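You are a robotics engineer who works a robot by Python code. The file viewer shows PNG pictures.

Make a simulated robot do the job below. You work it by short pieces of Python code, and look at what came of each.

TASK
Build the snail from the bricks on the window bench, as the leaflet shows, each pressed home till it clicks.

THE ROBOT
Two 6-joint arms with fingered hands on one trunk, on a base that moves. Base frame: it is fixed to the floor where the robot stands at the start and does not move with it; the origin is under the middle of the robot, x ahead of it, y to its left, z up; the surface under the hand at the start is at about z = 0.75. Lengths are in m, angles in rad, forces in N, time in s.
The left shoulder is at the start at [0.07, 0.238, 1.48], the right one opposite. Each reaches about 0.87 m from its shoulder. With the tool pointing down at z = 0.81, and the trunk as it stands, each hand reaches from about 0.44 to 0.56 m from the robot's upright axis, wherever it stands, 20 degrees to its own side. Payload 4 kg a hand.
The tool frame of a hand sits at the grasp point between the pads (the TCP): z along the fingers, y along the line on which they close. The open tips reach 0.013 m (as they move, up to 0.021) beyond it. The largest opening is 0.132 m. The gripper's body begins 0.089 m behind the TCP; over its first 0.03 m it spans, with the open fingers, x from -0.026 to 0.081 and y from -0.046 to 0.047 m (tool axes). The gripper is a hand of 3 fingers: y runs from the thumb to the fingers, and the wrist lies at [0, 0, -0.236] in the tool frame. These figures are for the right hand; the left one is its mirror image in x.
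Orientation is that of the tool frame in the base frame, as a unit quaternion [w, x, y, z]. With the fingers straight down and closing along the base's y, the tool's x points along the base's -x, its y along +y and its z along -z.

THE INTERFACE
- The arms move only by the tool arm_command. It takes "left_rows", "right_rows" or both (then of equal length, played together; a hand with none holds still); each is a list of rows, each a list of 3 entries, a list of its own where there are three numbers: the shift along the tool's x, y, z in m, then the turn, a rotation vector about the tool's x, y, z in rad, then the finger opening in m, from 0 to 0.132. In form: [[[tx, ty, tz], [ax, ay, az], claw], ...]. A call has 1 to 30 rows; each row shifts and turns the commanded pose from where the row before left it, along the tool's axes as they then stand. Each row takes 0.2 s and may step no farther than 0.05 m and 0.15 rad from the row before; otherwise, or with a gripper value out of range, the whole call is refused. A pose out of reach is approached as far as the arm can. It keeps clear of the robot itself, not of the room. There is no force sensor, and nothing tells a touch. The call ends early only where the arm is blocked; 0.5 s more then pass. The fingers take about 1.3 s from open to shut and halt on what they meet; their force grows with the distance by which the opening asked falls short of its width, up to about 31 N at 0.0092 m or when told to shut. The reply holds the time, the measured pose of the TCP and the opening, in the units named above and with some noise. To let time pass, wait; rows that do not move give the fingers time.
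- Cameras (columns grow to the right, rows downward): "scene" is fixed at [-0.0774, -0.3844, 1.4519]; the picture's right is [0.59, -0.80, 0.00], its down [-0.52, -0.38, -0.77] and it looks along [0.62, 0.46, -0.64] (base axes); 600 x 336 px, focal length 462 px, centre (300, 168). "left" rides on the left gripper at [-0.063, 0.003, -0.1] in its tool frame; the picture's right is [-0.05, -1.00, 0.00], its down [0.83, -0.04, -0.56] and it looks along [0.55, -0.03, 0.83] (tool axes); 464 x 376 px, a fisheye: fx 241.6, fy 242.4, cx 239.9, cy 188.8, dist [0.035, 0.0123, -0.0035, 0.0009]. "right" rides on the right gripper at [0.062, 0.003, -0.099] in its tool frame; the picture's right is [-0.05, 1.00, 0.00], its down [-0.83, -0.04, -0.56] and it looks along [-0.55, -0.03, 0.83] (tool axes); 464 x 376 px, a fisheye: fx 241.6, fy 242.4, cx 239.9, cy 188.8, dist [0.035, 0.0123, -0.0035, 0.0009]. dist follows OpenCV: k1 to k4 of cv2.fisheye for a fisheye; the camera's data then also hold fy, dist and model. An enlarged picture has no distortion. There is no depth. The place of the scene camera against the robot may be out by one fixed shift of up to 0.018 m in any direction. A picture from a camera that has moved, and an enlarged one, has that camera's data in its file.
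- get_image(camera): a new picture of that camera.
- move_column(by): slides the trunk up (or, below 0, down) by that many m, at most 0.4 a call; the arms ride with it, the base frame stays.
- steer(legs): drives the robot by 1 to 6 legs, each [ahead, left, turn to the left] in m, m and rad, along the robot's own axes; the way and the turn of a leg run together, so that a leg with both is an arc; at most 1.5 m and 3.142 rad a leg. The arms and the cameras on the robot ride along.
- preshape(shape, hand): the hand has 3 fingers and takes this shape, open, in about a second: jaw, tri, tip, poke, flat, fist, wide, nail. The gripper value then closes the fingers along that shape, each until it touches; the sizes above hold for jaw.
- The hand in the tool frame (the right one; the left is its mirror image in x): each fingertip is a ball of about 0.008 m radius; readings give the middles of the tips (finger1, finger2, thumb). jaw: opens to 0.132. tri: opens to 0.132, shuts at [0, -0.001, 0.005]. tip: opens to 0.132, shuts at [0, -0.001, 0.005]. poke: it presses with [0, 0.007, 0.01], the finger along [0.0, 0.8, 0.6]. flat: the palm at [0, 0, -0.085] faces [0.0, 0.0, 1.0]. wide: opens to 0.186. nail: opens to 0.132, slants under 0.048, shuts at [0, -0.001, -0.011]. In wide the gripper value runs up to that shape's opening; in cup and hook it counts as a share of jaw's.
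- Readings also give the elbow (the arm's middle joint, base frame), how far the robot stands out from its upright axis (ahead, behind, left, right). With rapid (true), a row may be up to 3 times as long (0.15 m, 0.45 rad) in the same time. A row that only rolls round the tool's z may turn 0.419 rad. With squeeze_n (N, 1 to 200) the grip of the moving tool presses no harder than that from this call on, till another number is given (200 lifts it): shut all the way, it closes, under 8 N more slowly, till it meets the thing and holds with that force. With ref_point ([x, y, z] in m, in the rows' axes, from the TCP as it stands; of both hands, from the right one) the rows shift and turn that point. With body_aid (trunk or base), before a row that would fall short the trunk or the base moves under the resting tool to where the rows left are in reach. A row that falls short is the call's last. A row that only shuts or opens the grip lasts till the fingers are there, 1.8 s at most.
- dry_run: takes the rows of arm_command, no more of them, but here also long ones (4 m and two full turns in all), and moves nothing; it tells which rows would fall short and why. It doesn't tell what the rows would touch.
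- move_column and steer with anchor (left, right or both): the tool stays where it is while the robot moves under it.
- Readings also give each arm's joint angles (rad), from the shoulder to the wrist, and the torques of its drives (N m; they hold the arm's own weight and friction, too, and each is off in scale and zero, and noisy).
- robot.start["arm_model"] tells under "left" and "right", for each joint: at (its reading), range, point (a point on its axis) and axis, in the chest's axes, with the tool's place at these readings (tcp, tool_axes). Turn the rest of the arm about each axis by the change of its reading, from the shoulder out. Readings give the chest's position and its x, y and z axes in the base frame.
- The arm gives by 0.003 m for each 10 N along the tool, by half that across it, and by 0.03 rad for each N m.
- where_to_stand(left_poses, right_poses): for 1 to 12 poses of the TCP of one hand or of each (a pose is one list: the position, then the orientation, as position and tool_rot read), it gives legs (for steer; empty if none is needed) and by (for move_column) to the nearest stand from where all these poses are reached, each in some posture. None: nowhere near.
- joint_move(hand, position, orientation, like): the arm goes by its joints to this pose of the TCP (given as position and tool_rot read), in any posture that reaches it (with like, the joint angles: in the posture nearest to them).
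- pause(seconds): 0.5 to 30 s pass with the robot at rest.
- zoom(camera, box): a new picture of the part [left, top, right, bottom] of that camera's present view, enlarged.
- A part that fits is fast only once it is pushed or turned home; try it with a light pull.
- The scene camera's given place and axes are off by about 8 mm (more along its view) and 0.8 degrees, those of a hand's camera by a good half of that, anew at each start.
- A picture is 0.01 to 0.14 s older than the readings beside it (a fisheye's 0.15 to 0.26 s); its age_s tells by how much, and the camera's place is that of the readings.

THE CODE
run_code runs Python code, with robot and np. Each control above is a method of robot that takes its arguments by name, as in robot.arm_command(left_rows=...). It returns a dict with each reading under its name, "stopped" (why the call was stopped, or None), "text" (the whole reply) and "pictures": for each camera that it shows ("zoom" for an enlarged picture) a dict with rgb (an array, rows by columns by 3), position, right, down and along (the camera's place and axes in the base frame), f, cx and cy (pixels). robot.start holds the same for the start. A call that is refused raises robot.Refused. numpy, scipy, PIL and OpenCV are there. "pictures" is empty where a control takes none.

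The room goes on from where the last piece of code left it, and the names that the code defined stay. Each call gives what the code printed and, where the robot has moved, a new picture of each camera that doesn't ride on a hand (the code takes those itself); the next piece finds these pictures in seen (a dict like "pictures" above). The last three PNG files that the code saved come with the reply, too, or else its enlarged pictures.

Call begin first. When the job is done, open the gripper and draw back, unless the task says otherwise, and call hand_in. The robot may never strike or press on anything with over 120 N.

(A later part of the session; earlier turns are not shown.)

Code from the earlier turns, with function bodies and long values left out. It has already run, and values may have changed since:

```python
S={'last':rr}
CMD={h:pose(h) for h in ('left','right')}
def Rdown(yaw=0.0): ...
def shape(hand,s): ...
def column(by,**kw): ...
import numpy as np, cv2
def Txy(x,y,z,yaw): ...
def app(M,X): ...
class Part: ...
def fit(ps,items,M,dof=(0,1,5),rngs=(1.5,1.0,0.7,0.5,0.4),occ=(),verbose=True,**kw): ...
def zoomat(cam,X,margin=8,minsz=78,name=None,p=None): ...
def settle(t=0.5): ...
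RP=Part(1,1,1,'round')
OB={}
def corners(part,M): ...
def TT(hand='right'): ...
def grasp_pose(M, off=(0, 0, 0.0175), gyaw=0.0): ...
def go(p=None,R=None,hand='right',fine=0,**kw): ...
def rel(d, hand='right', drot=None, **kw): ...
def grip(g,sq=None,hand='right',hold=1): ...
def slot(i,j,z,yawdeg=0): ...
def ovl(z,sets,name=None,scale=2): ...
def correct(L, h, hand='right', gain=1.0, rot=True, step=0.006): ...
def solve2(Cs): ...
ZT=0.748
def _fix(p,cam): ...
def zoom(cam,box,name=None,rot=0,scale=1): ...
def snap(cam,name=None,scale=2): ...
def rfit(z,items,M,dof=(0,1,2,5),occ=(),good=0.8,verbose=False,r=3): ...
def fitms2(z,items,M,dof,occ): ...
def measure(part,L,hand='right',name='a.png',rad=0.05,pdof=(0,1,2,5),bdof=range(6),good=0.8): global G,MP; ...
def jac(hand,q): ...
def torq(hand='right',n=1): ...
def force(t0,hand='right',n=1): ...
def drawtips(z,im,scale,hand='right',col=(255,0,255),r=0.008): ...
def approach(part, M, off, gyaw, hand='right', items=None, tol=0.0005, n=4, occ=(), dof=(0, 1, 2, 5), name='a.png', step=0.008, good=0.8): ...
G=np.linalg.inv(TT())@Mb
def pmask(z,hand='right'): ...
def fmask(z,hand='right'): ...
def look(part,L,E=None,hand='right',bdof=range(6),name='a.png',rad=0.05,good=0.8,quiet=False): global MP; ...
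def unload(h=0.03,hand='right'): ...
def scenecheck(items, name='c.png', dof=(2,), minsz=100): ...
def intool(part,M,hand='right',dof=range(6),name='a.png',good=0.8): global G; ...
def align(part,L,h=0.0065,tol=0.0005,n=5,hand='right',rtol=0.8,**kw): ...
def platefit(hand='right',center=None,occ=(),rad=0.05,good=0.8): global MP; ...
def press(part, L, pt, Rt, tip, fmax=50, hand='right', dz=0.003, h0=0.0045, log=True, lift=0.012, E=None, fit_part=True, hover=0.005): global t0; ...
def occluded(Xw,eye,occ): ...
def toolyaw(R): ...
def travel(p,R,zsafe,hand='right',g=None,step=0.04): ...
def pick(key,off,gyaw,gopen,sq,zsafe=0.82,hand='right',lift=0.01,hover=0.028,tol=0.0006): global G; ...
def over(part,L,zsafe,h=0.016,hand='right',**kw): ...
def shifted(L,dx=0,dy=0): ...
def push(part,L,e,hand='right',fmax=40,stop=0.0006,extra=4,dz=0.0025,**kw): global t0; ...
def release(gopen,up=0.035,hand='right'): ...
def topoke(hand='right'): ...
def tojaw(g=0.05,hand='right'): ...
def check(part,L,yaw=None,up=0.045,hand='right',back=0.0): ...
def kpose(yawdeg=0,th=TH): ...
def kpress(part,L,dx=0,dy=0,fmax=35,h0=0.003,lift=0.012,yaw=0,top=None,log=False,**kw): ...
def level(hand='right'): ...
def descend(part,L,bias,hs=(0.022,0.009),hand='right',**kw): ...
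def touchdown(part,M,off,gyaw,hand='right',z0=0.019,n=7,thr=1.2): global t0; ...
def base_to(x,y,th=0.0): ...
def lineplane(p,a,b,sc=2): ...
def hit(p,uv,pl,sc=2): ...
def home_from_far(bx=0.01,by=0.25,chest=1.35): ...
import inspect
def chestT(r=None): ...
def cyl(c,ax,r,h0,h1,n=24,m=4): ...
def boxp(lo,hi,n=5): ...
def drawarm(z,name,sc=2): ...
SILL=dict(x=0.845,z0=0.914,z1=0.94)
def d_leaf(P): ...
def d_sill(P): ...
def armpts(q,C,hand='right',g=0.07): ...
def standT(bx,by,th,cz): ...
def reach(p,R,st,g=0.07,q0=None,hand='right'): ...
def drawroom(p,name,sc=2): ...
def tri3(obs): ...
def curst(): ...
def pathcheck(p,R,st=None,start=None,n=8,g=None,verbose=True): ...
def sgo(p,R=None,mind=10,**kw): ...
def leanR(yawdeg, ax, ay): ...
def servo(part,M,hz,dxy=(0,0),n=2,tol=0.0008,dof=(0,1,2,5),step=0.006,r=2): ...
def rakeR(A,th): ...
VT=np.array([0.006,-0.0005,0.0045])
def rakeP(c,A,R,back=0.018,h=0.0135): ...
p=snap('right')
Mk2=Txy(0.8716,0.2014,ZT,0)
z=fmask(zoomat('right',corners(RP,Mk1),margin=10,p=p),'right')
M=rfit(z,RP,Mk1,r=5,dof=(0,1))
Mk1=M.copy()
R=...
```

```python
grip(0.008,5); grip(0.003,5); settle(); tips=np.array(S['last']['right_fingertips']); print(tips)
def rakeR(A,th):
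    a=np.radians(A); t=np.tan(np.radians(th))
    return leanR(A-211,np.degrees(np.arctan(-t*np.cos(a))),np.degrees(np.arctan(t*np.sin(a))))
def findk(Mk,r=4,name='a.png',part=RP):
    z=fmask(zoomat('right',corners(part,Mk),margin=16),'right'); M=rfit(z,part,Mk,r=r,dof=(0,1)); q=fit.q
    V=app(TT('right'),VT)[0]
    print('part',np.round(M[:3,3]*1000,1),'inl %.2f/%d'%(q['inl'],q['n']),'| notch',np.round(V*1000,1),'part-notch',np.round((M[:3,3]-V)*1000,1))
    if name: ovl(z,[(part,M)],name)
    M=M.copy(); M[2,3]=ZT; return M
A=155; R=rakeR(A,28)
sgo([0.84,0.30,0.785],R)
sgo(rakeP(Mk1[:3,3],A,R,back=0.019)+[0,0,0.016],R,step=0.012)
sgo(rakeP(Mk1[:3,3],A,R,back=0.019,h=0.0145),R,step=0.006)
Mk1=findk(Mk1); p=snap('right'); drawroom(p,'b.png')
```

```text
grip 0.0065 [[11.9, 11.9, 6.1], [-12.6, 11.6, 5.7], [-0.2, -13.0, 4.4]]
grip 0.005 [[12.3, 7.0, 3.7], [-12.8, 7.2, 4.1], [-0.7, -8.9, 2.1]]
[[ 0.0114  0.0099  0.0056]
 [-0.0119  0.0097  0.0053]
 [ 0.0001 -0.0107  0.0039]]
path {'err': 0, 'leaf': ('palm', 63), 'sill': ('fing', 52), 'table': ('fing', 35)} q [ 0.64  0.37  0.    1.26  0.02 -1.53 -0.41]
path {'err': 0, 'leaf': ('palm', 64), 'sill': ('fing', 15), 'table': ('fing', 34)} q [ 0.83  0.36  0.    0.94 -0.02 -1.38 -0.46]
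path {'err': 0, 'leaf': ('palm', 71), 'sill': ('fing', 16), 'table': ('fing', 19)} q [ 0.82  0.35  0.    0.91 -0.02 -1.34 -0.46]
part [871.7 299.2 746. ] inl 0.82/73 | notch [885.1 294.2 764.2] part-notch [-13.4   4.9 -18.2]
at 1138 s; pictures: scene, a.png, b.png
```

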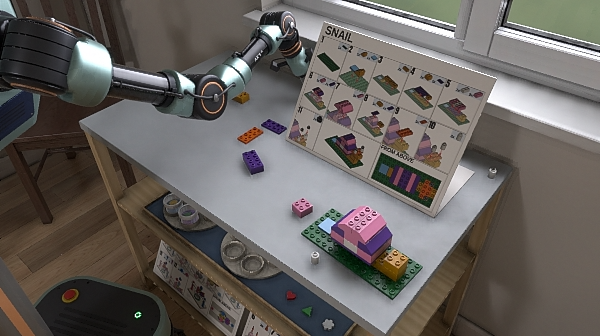

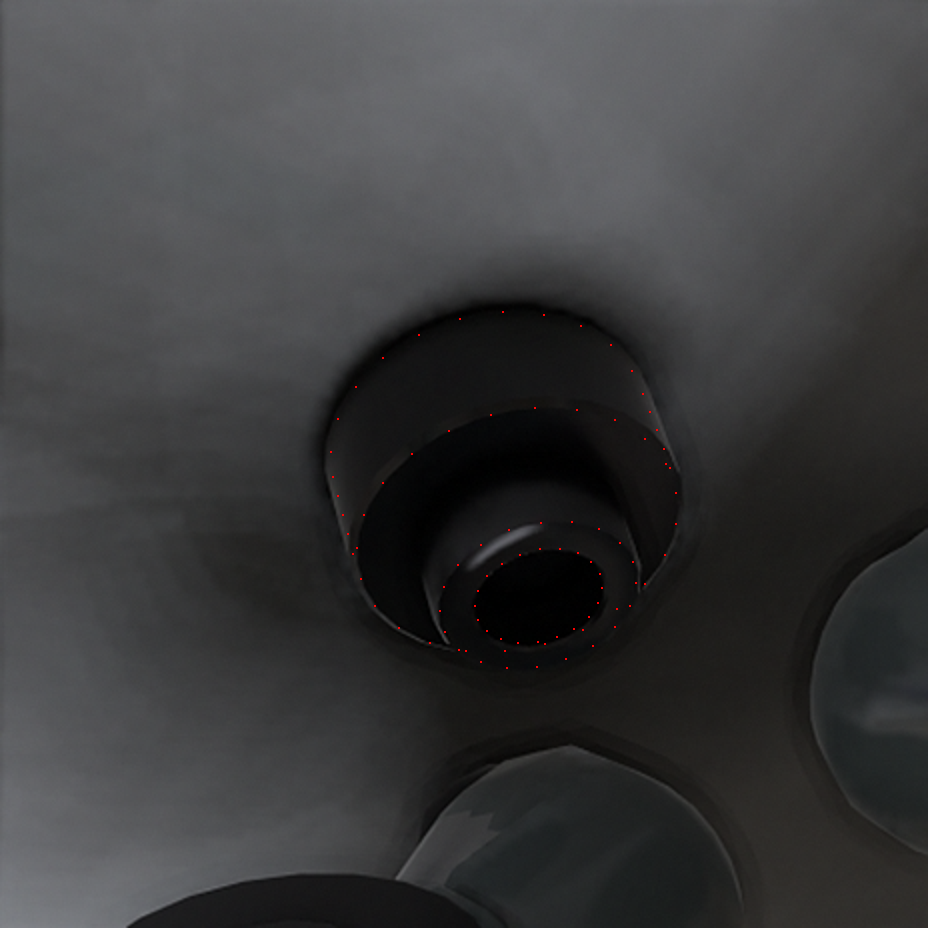

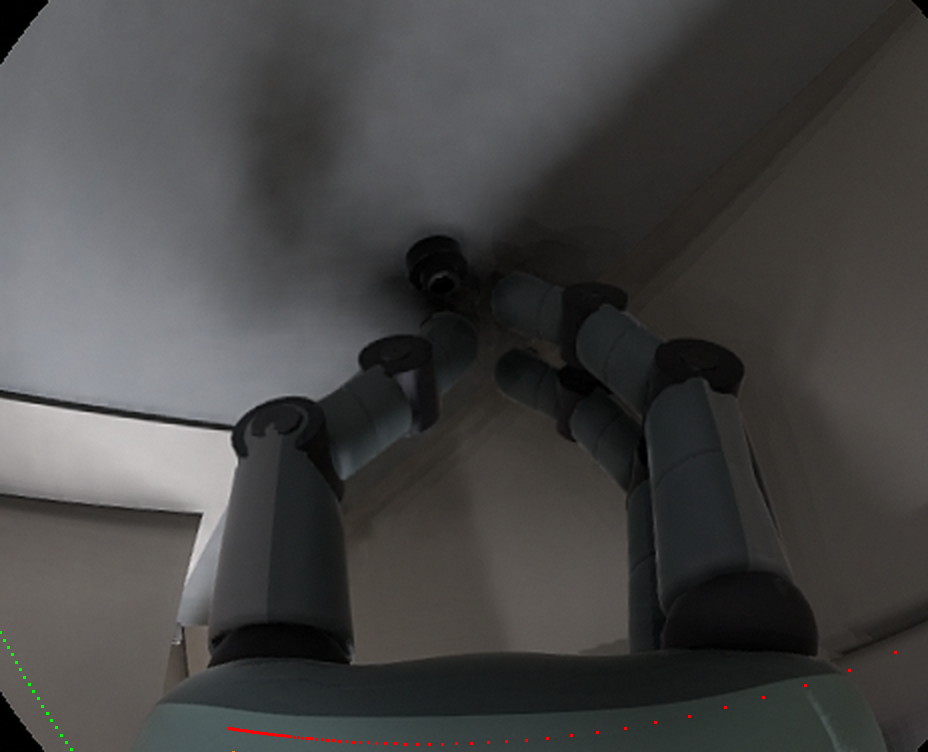

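```python
def notch(n=3):
    Ps=[]
    for k in range(n):
        settle(); Ps.append(app(TT('right'),VT)[0])
    return np.mean(Ps,0)
V=notch(); print(V); t0=torq(n=2)
rel([0,0,ZT+0.0128-V[2]],step=0.002); V=notch(); print(V,force(t0,n=2).round(1))
dA=lambda A:np.array([np.cos(np.radians(A)),np.sin(np.radians(A)),0])
rel(dA(A)*0.016,step=0.003); settle()
Mk1=findk(Txy(*(notch(1)+dA(A)*0.008)[:2],ZT,0),name='c.png'); 
rel(dA(A)*0.014,step=0.004); settle()
Mk1=findk(Txy(*(notch(1)+dA(A)*0.008)[:2],ZT,0)); print(force(t0,n=2).round(1))
```

```text
[0.8851 0.2942 0.7641]
[0.8868 0.2939 0.7601] [ 0.5 -0.4  2.4]
part [864.2 306.  748. ] inl 0.86/71 | notch [870.6 301.5 761. ] part-notch [ -6.4   4.5 -13. ]
part [852.  310.3 748. ] inl 0.83/72 | notch [858.1 306.1 761.7] part-notch [ -6.1   4.2 -13.7]
[ 1.2 -0.7  4. ]
at 1149 s; pictures: scene, c.png, a.png
```

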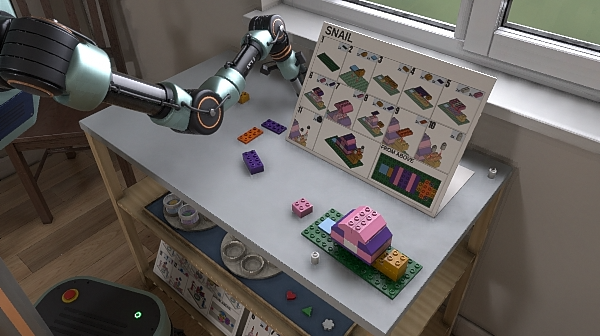

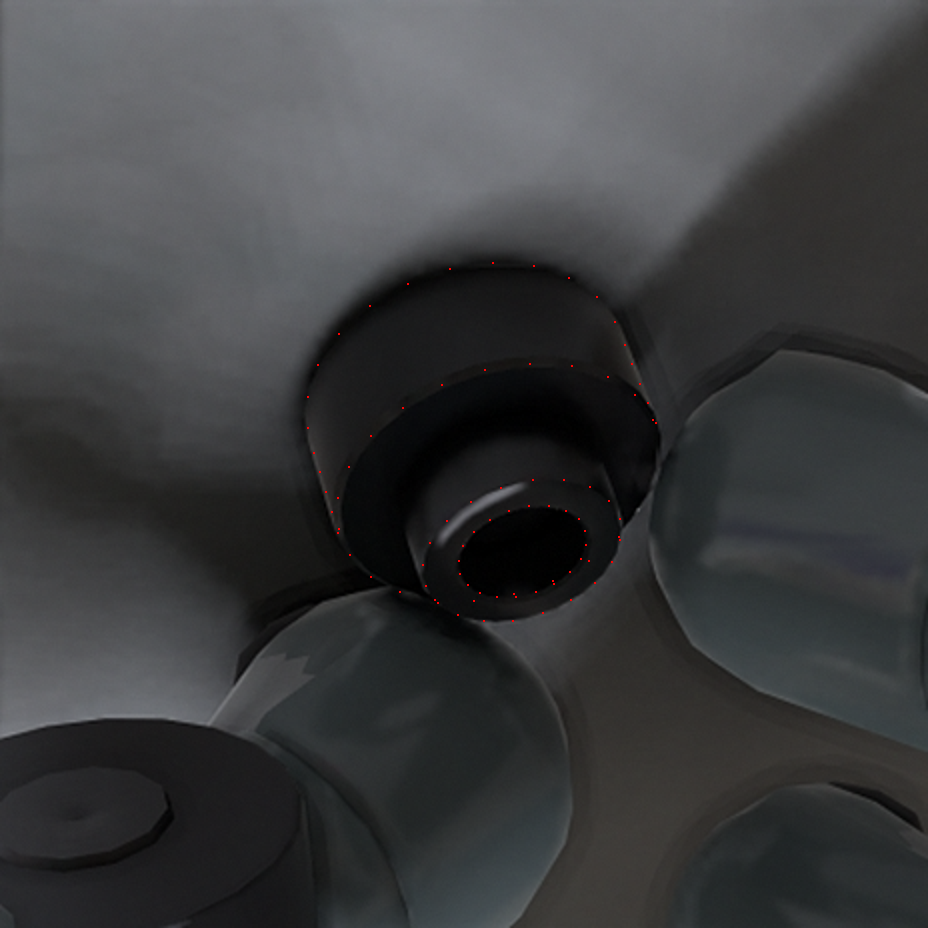

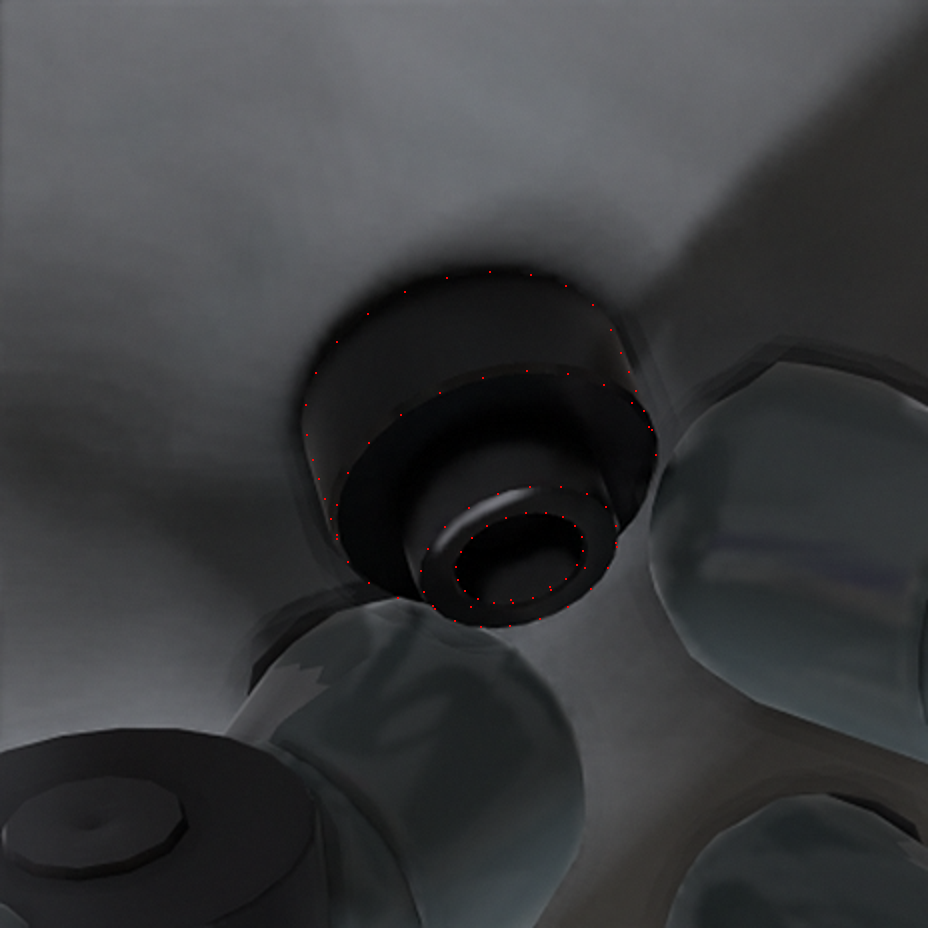

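```python
def rake(d,step=0.006,name='a.png'):
    global Mk
    w=pathcheck(CMD['right'][0]+d,CMD['right'][1])
    if w['err']>0.5 or min(w['leaf'][1],w['sill'][1])<8: raise RuntimeError('refused')
    V=app(TT('right'),VT)[0]; dz=np.clip(ZT+0.0132-V[2],-0.001,0.001)
    rel(d+[0,0,dz],step=step); settle()
    Mk=findk(Txy(*(app(TT('right'),VT)[0]+dA(A)*0.008)[:2],ZT,0),name=name); return Mk
for k in range(3):
    Mk1=rake(dA(A)*0.034)
    if fit.q['inl']<0.6: break
rel(-dA(A)*0.012+[0,0,0.002],step=0.005); rel([0,0,0.025],step=0.01); settle()
Mk1=findk(Mk1); OB['black1']=[RP,Mk1]
A=125; R=rakeR(A,35)
sgo([0.855,0.245,0.79],R)
Mk2=findk(Mk2,name='c.png'); p=snap('right'); drawroom(p,'b.png')
```

```text
path {'err': 0, 'leaf': ('palm', 73), 'sill': ('palm', 49), 'table': ('fing', 16)} q [ 0.6   0.33  0.    1.29 -0.02 -1.52 -0.38]
part [822.3 325.7 747.3] inl 0.84/69 | notch [827.7 321.7 760.8] part-notch [ -5.4   3.9 -13.5]
path {'err': 0, 'leaf': ('palm', 79), 'sill': ('fing', 80), 'table': ('fing', 16)} q [ 0.51  0.31  0.    1.45 -0.03 -1.59 -0.35]
part [792.3 337.8 746.7] inl 0.80/71 | notch [796.3 335.1 762.1] part-notch [ -4.    2.6 -15.4]
path {'err': 0, 'leaf': ('palm', 86), 'sill': ('fing', 108), 'table': ('fing', 16)} q [ 0.43  0.28  0.    1.59 -0.07 -1.66 -0.33]
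part [758.4 352.  746.7] inl 0.80/70 | notch [763.7 348.1 760.8] part-notch [ -5.2   3.9 -14.1]
part [757.6 354.1 748.7] inl 0.81/73 | notch [775.9 343.4 787.1] part-notch [-18.3  10.7 -38.4]
path {'err': 0, 'leaf': ('palm', 50), 'sill': ('fing', 35), 'table': ('fing', 34)} q [ 0.79  0.33  0.    0.98 -0.31 -1.52  0.05]
part [872.6 201.7 748. ] inl 0.79/48 | notch [855.  250.1 781.9] part-notch [ 17.6 -48.4 -33.9]
at 1160 s; pictures: scene, a.png, c.png, b.png
```

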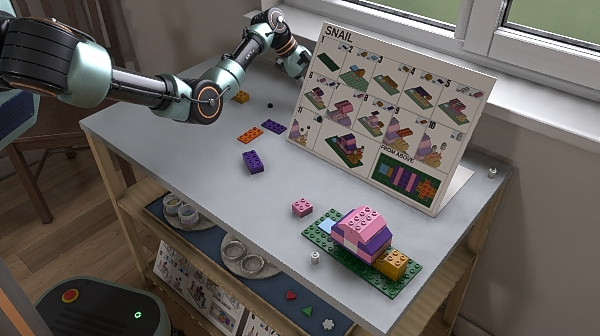

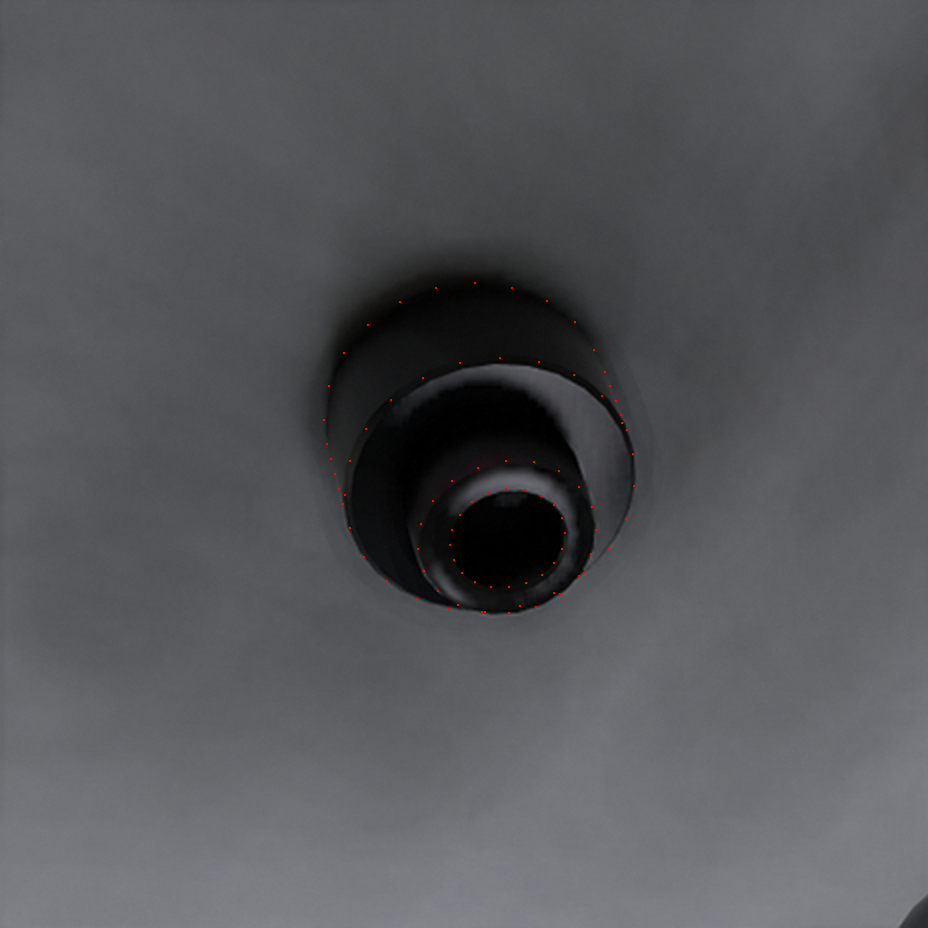

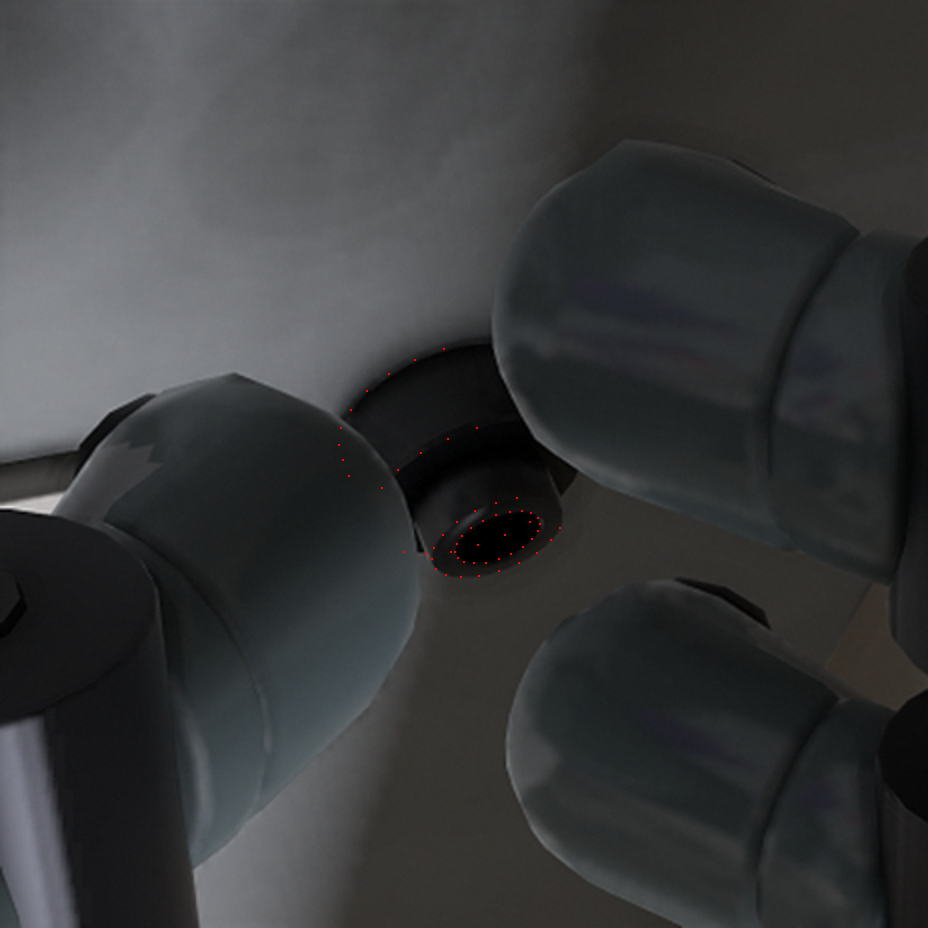

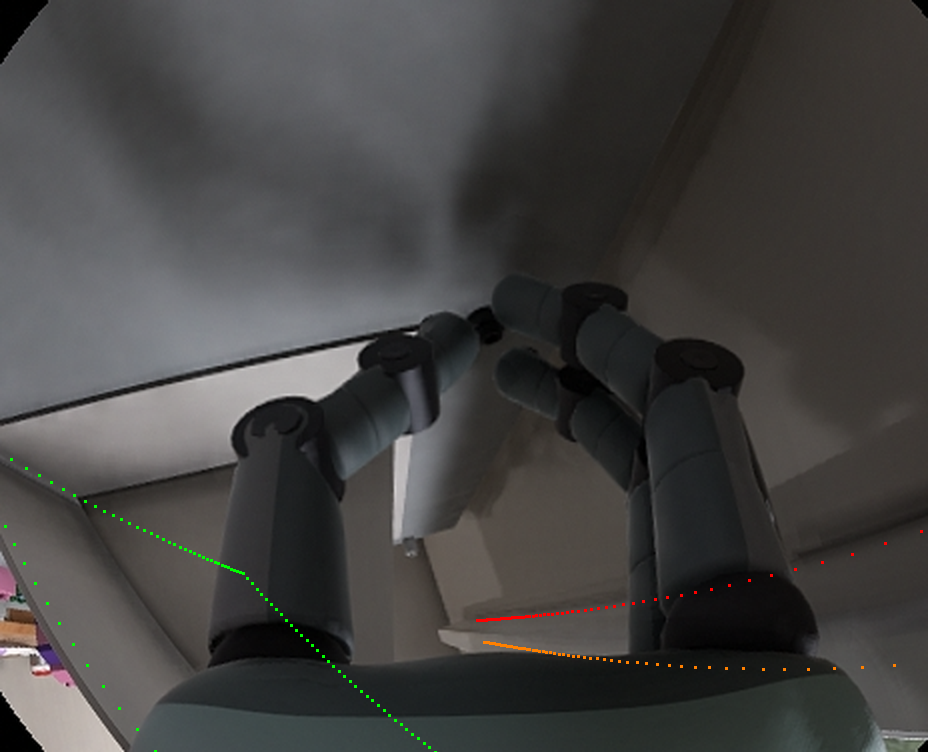

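```python
Mk2=Txy(0.872,0.2016,ZT,0)
sgo(rakeP(Mk2[:3,3],A,R,back=0.016)+[0,0,0.016],R,step=0.01)
Mk2=findk(Mk2,name='c.png')
sgo(rakeP(Mk2[:3,3],A,R,back=0.016,h=0.0135),R,step=0.005)
V=notch(2); print(V); t0=torq(n=2)
if abs(ZT+0.0130-V[2])>0.0006: rel([0,0,ZT+0.0130-V[2]],step=0.002); V=notch(2); print(V,force(t0,n=2).round(1))
Mk2=findk(Mk2); p=snap('right'); drawroom(p,'b.png')
```

```text
path {'err': 0, 'leaf': ('wrist', 29), 'sill': ('fing', 11), 'table': ('fing', 29)} q [ 0.9   0.41  0.    0.74 -0.27 -1.35  0.01]
part [873.4 200.8 748. ] inl 0.80/74 | notch [882.6 185.3 778.2] part-notch [ -9.2  15.5 -30.2]
path {'err': 0, 'leaf': ('wrist', 26), 'sill': ('fing', 11), 'table': ('fing', 13)} q [ 0.91  0.41  0.    0.67 -0.28 -1.3   0.02]
[0.8826 0.189  0.7622]
[0.8824 0.1891 0.762 ] [ 0.1 -0.8 -0.3]
part [874.  202.4 748. ] inl 0.86/74 | notch [883.2 190.3 761.3] part-notch [ -9.2  12.1 -13.3]
at 1167 s; pictures: scene, c.png, a.png, b.png
```

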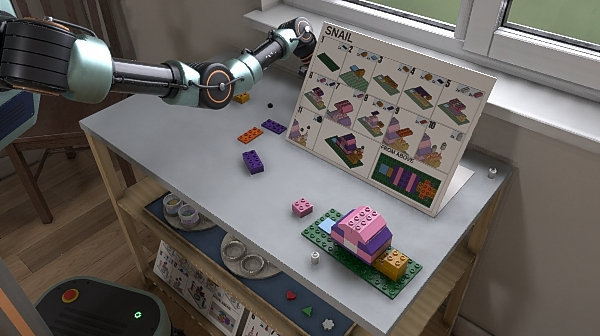

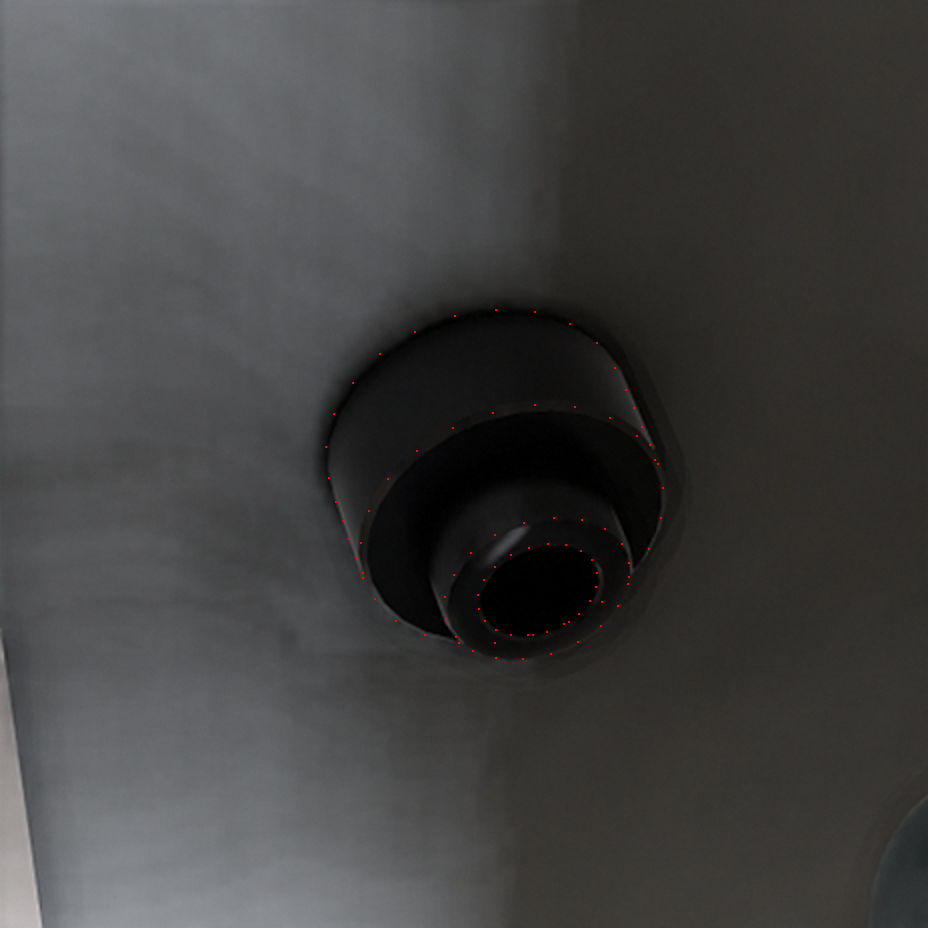

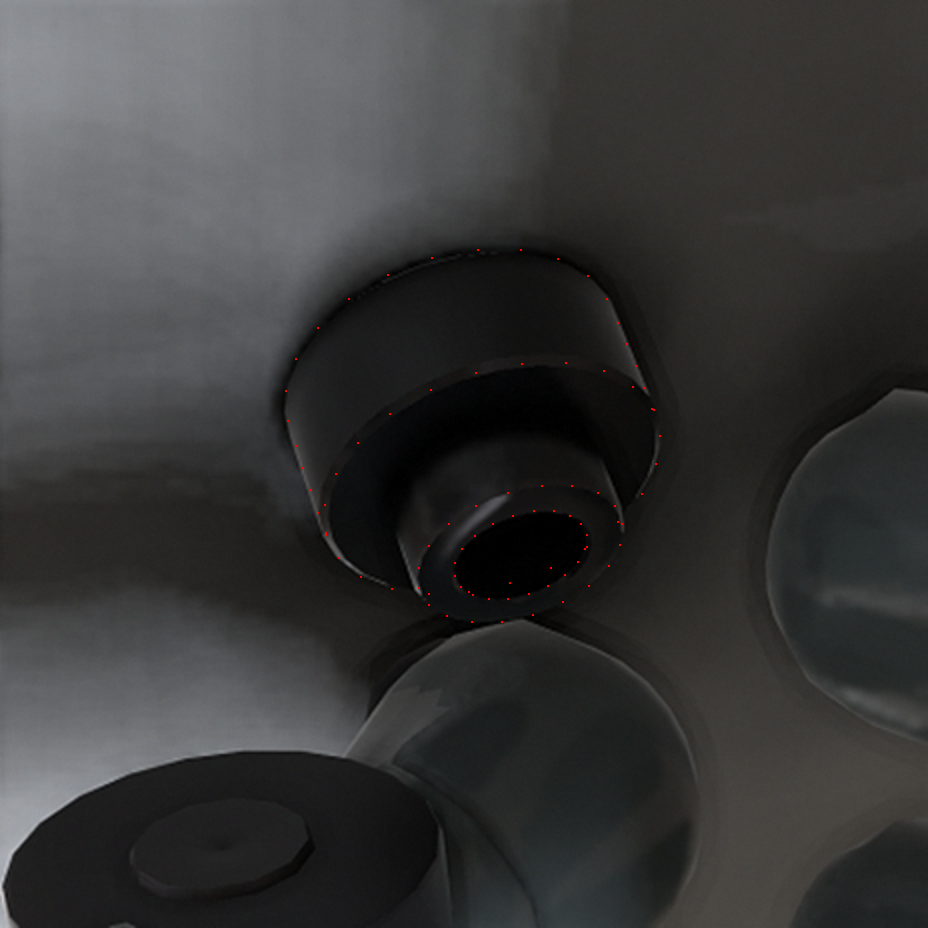

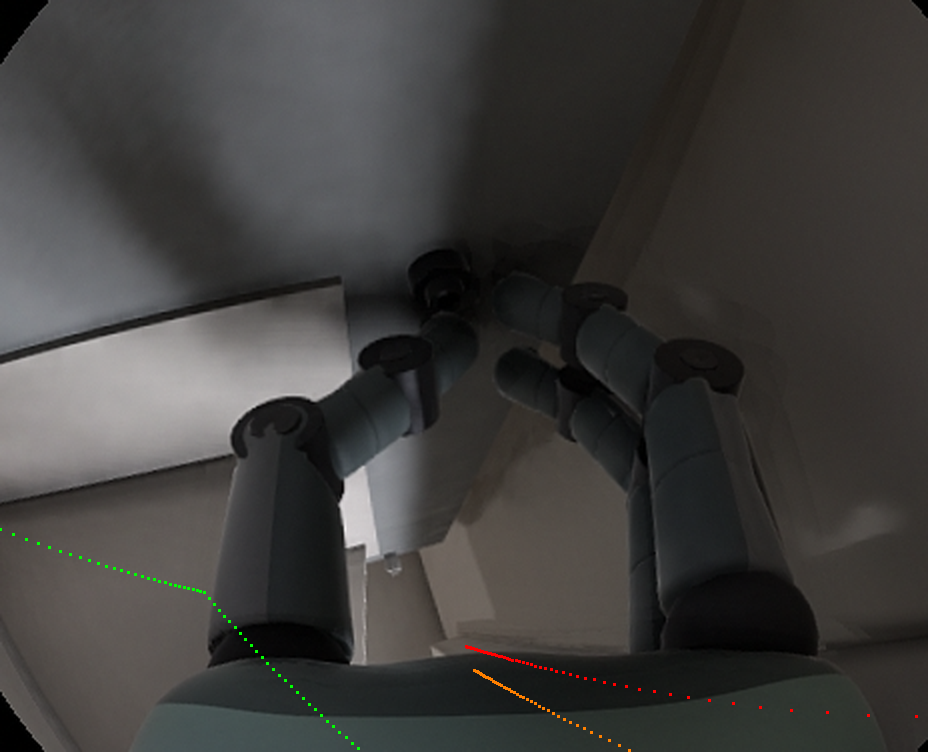

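```python
Mk2=rake(dA(125)*0.012,step=0.003,name='c.png')
for a,dist in [(112,0.03),(120,0.03),(132,0.035),(135,0.035)]:
    if fit.q['inl']<0.6: break
    Mk2=rake(dA(a)*dist,step=0.005)
```

```text
path {'err': 0, 'leaf': ('wrist', 30), 'sill': ('palm', 14), 'table': ('fing', 11)} q [ 0.86  0.4   0.    0.75 -0.27 -1.34  0.03]
part [871.4 206.1 749.3] inl 0.83/72 | notch [874.8 198.3 762. ] part-notch [ -3.4   7.8 -12.7]
path {'err': 0, 'leaf': ('palm', 39), 'sill': ('palm', 22), 'table': ('fing', 11)} q [ 0.81  0.36  0.    0.87 -0.3  -1.41  0.06]
part [862.3 235.3 748. ] inl 0.80/64 | notch [865.9 228.4 760.6] part-notch [ -3.6   7.  -12.6]
path {'err': 0, 'leaf': ('palm', 44), 'sill': ('palm', 35), 'table': ('fing', 10)} q [ 0.75  0.31  0.    0.98 -0.32 -1.48  0.08]
part [845.4 265.1 750. ] inl 0.77/66 | notch [849.2 256.1 762.1] part-notch [ -3.8   9.  -12.1]
path {'err': 0, 'leaf': ('palm', 57), 'sill': ('palm', 53), 'table': ('fing', 11)} q [ 0.68  0.27  0.    1.13 -0.35 -1.57  0.09]
part [823.8 286.6 748. ] inl 0.82/65 | notch [827.  280.3 761.3] part-notch [ -3.2   6.3 -13.3]
path {'err': 0, 'leaf': ('palm', 70), 'sill': ('fing', 77), 'table': ('fing', 10)} q [ 0.61  0.22  0.    1.26 -0.39 -1.64  0.1 ]
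part [798.2 310.3 748. ] inl 0.76/67 | notch [801.4 304.2 762. ] part-notch [ -3.2   6.2 -14. ]
at 1179 s; pictures: scene, c.png, a.png
```

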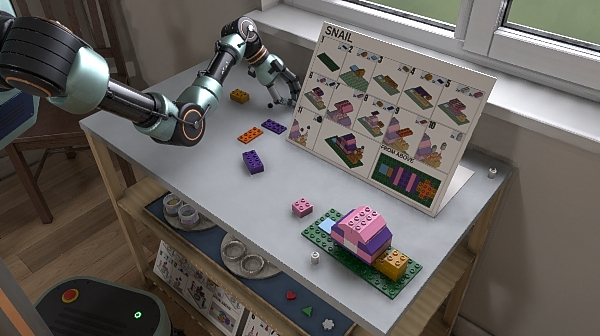

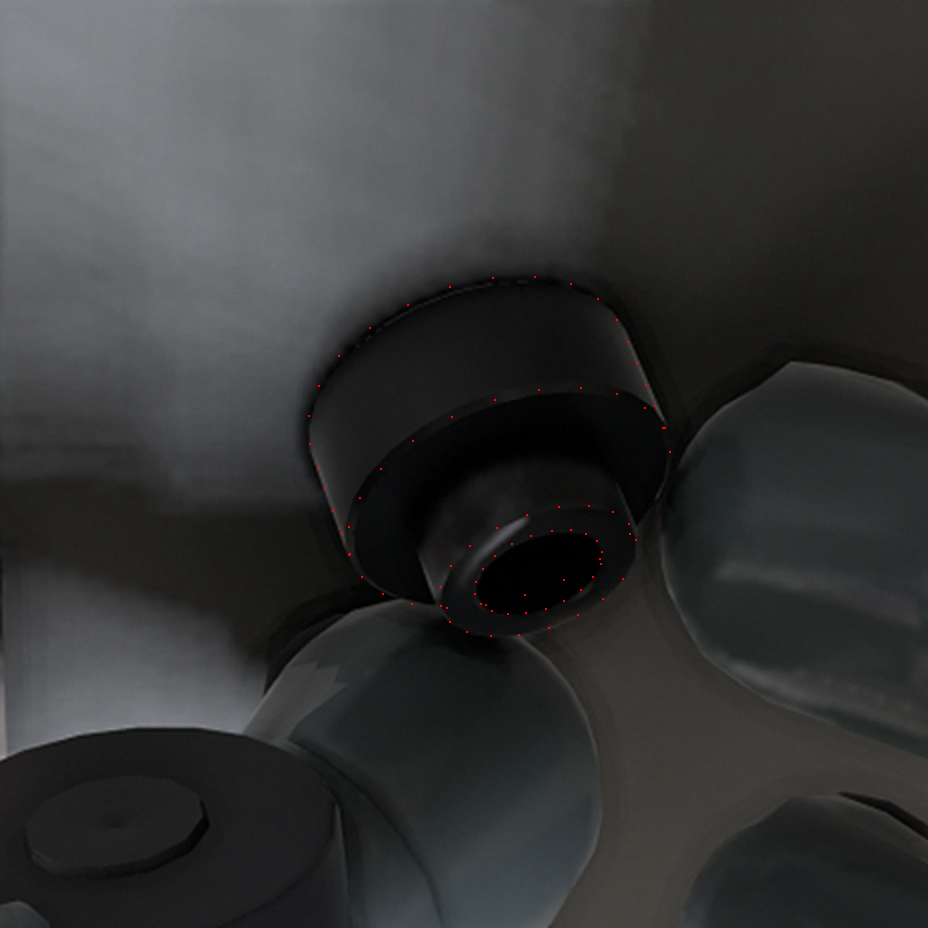

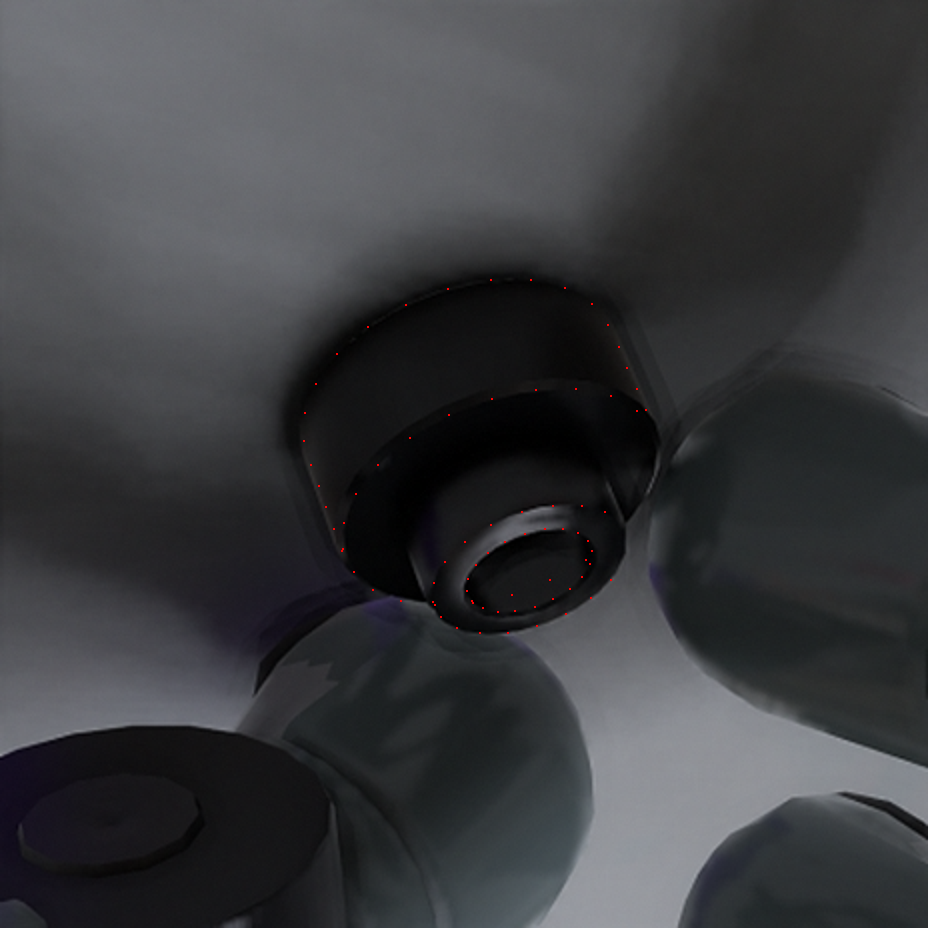

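```python
rel(-dA(A)*0.012+[0,0,0.002],step=0.005); rel([0,0,0.028],step=0.01); settle()
Mk2=findk(Mk2,name=None); OB['black2']=[RP,Mk2]
sgo([0.78,0.37,0.815],leanR(-90,15,10))
column(1.24-S['last']['chest position'][2],anchor='right')
gp,gR=grasp_pose(OB['or23'][1],(0.008,0,0.017),np.radians(180))
sgo(gp+[0,0,0.045],gR,g=0.046); pathcheck(gp,gR)
part=pick('or23',(0.008,0,0.017),180,0.046,31,zsafe=0.79)
p=snap('right','b.png')
```

```text
part [796.7 313.1 750. ] inl 0.80/74 | notch [807.3 293.6 791.8] part-notch [-10.6  19.6 -41.8]
path {'err': 0, 'leaf': ('fing', 81), 'sill': ('fing', 81), 'table': ('fing', 47)} q [ 0.69  0.24  0.    1.39 -0.04 -1.87  0.2 ]
chest [0.0669, 0.5301, 1.2363] stopped None R [0.7811, 0.3713, 0.8146] L [0.3149, 0.8986, 1.2985]
path {'err': 0, 'leaf': ('palm', 133), 'sill': ('fing', 107), 'table': ('fing', 72)} q [ 0.7   0.11  0.    1.06  0.08 -1.77  0.32]
path {'err': 0, 'leaf': ('palm', 188), 'sill': ('fing', 132), 'table': ('fing', 37)} q [ 0.7   0.11  0.    0.93  0.08 -1.64  0.31]
grasp [0.7377 0.458  0.7654] tool yaw -91.6
grip 0.045 [[11.7, 31.6, 4.7], [-12.6, 31.0, 5.1], [0.1, -31.7, 4.0]]
  to go [-0.9  0.7 -5.5] [ 0.1 -0.2 -0.2] inl 0.95/301
  to go [ 0.4  0.5 -0. ] [-0.2  0.3 -0.3] inl 0.92/301
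  to go [  0.4   0.4 -22.1] [-0.2  0.3 -0.2] inl 0.95/301
  to go [-0.9 -0.5  0.4] [0.2 0.  0.3] inl 0.93/301
  to go [-1.1 -0.6  0.4] [ 0.1  0.1 -0.2] inl 0.92/301
  to go [ 0.4 -0.6 -0. ] [ 0.1  0.3 -0.2] inl 0.92/301
grip 0.0274 [[12.6, 22.1, 5.3], [-12.4, 22.4, 4.5], [0.3, -19.9, 2.4]]
in tool [-7.8  1.3 15.9] tilt [-0.7  1.8] yaw 0.9 world [736.7 450.6 748.6] inl 0.95/263
in tool [-7.8  1.2 15.9] tilt [-0.9  1.8] yaw 0.9 world [735.9 450.8 757.4] inl 0.94/261
at 1198 s; pictures: scene, a.png, b.png
```

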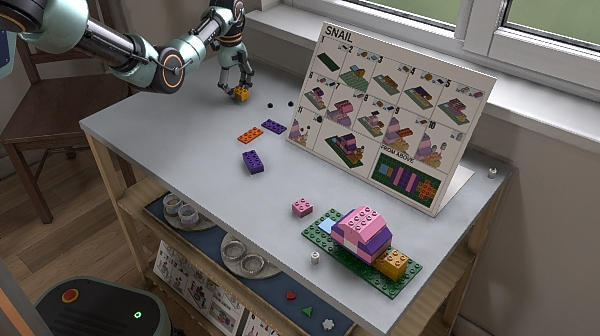

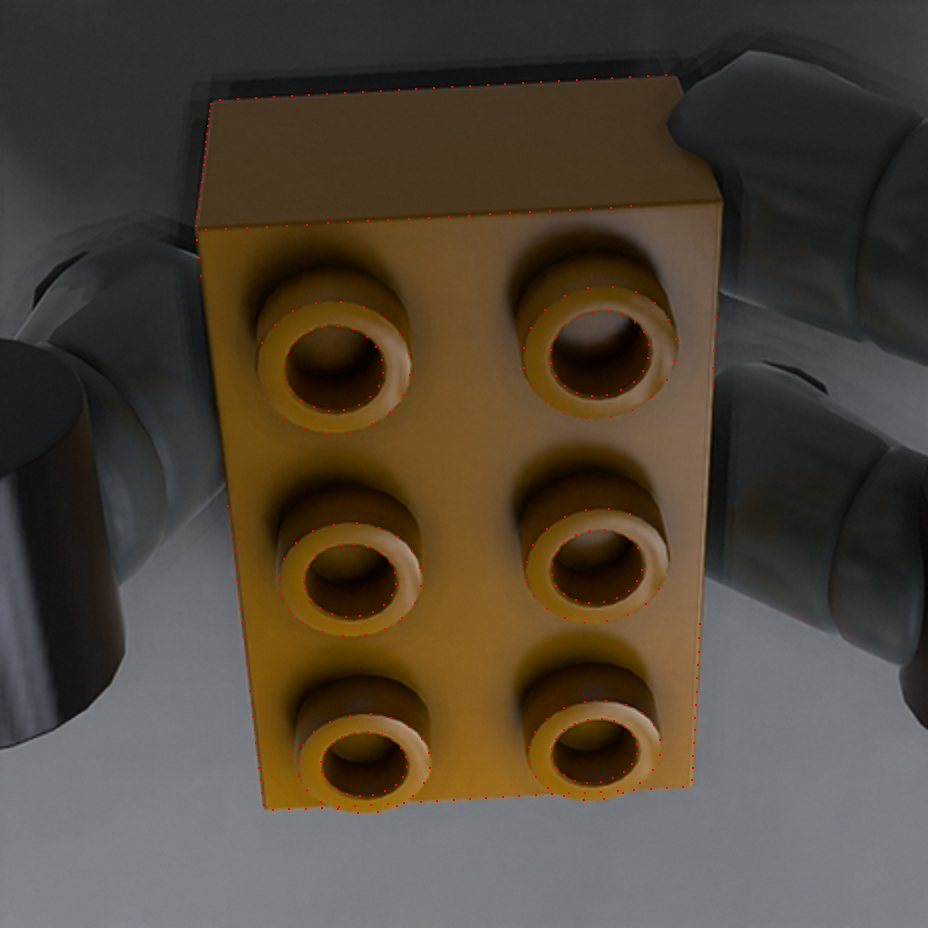

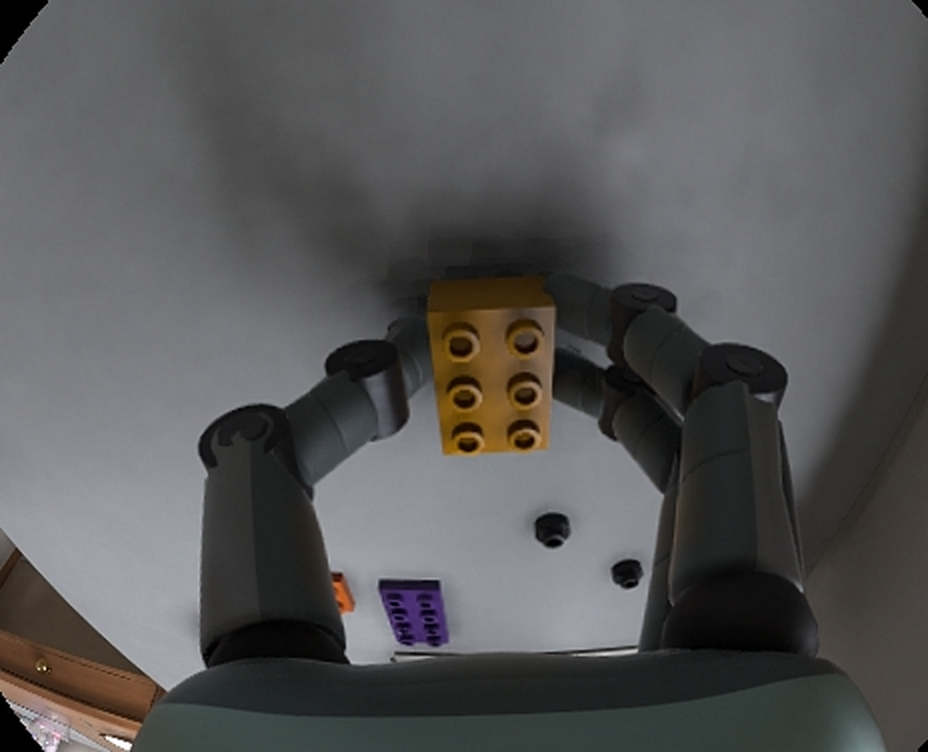

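```python
sgo([0.73,0.45,0.80],step=0.02)
column(1.38-S['last']['chest position'][2])
sgo([0.60,0.44,0.92],Rdown(np.radians(-78)))
base_to(0.0,0.48,0.0)
base_to(-0.01,0.14,0.0)
M=intool(part,TT('right')@G)
L=slot(12,2.5,0.0448,180)
e,rv=over(part,L,0.90,h=0.018)
e,rv=align(part,L,h=0.0062,n=4)
```

```text
path {'err': 0, 'leaf': ('palm', 182), 'sill': ('palm', 141), 'table': ('fing', 48)} q [ 0.66  0.12  0.    1.1   0.09 -1.77  0.32]
chest [0.0674, 0.5319, 1.3808] stopped None R [0.7311, 0.4498, 0.9428] L [0.3164, 0.8995, 1.4411]
path {'err': 0, 'leaf': ('palm', 209), 'sill': ('fing', 172), 'table': ('fing', 192)} q [ 0.22  0.09  0.    1.69  0.09 -1.92  0.15]
base [0.0041, 0.476, 0.002] stopped None R [0.4749, 0.2098, 0.9234] L [0.364, 0.7405, 1.4412] out [0.535, 0.268, 0.398, 0.325]
base [-0.0074, 0.1511, 0.002] stopped None R [0.4626, -0.1187, 0.9221] L [0.3506, 0.4123, 1.4422] out [0.535, 0.269, 0.397, 0.326]
in tool [-7.8  1.2 16. ] tilt [-0.8  1.4] yaw 0.9 world [ 462.6 -126.6  906.1] inl 0.98/262
tool yaw -96.6 [ 0.4516 -0.1958  0.8096]
err [-0.42 -0.86 19.9 ] rot [0.79 0.26 0.02] | inl 0.98/526 0.85/482 | plate [ 464.  -117.3  747.6] -97.26 | G [-7.7  0.9 16. ]
err [0.11 0.16 6.08] rot [0.29 0.02 0.03] | inl 0.98/525 0.89/394 | plate [ 463.5 -116.9  748.7] -97.26 | G [-7.6  0.9 15.8]
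at 1214 s; pictures: scene, a.png
```

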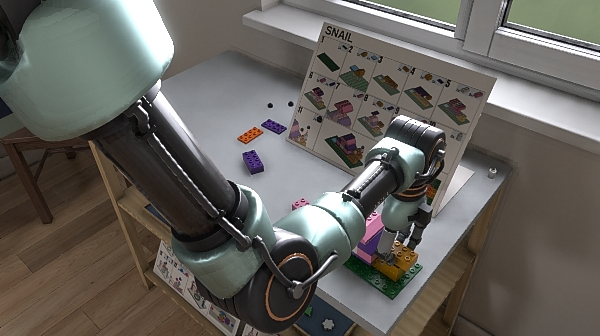

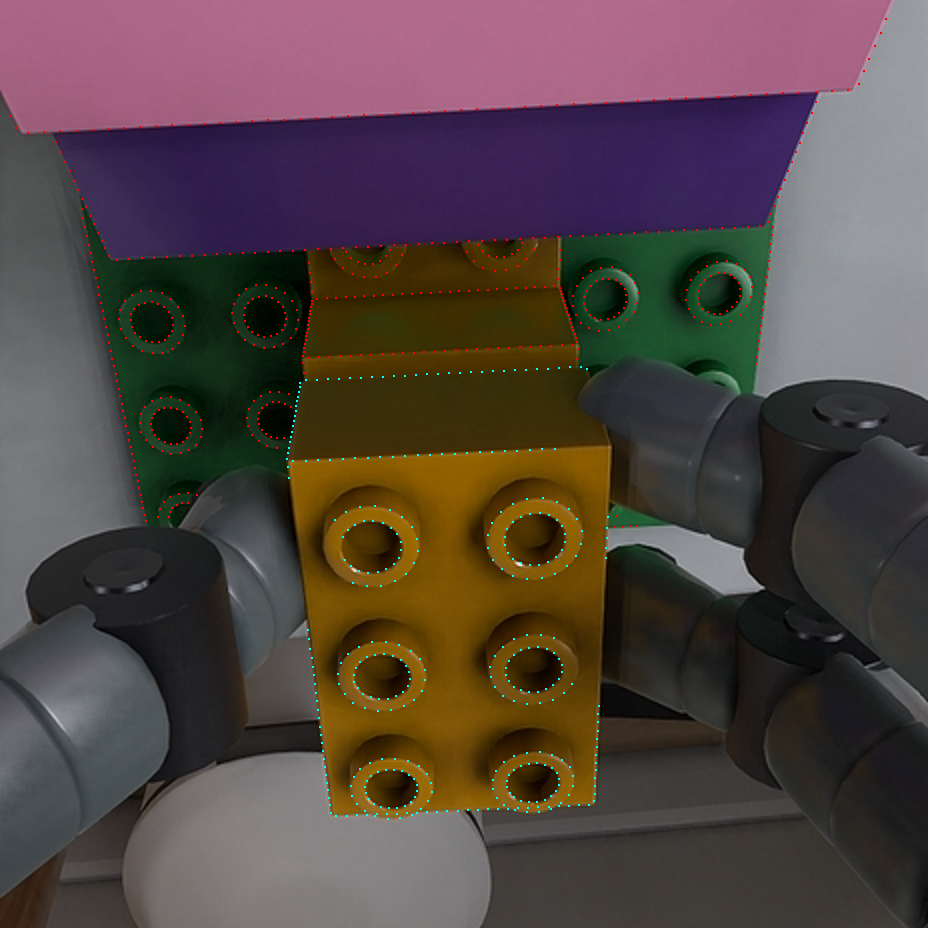

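```python
e,rv=push(part,L,e,fmax=26,stop=0.0008,extra=7,dz=0.0025)
if abs(e[2])<0.0006:
    release(0.05,up=0.05)
    e,rv=look(part,L,E=L,bdof=(2,3,4))
    rel([0,0,0.05],step=0.02); settle()
```

```text
err [-0.14  0.    3.78] rot [-0.09  0.22 -0.02] | inl 0.98/520 0.89/381 | plate [ 463.2 -117.6  748.4] -97.45 | G [-7.6  0.9 15.8]
     F [ 0.6 -0.7  1. ]
err [-0.1  -0.04  3.42] rot [-0.15  0.16 -0.01] | inl 0.98/507 0.89/382 | plate [ 463.5 -117.6  748.5] -97.46 | G [-7.6  0.8 15.7]
     F [-1.4 -0.2  2.6]
err [-0.1  -0.08  3.33] rot [ 0.08  0.12 -0.03] | inl 0.98/507 0.86/383 | plate [ 464.  -117.6  748.9] -97.44 | G [-7.7  0.9 15.6]
     F [ 0.  -0.9  4. ]
err [-0.11 -0.06  3.09] rot [ 0.08  0.17 -0.08] | inl 0.98/522 0.87/380 | plate [ 464.6 -116.1  748. ] -97.43 | G [-7.6  0.7 15.3]
     F [-2.   0.   8.3]
err [-0.13 -0.08  0.95] rot [ 0.48  0.2  -0.03] | inl 0.97/509 0.85/377 | plate [ 463.8 -117.7  747.8] -97.28 | G [-7.7  0.8 15.2]
     F [-0.7 -0.2 10.5]
err [-0.42  0.02  0.35] rot [ 0.1   0.29 -0.08] | inl 0.98/516 0.86/355 | plate [ 464.3 -117.1  747.4] -97.4 | G [-7.3  0.8 14.7]
     F [-0.5 -0.3 11.9]
err [-0.39  0.06  0.29] rot [ 0.03  0.26 -0.14] | inl 0.97/516 0.86/355 | plate [ 464.1 -117.   747.4] -97.34 | G [-7.3  0.6 14.5]
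     F [-1.7 -0.6 15.5]
err [-0.4  -0.09  0.27] rot [ 0.2   0.31 -0.03] | inl 0.97/516 0.90/355 | plate [ 464.1 -117.   748.2] -97.31 | G [-7.4  0.7 13.8]
     F [-2.3 -0.2 20.9]
     unloaded F [-0.7  0.4  3.1]
grip 0.0504 [[11.4, 33.4, 4.8], [-11.8, 32.9, 4.7], [0.2, -34.4, 4.0]]
look [ 0.    0.   -0.13] rot [ 0.13 -0.03  0.  ] | inl 0.95/602 0.92/640 | plate [ 464.7 -118.1  747.2] -97.25
at 1229 s; pictures: scene, a.png
```

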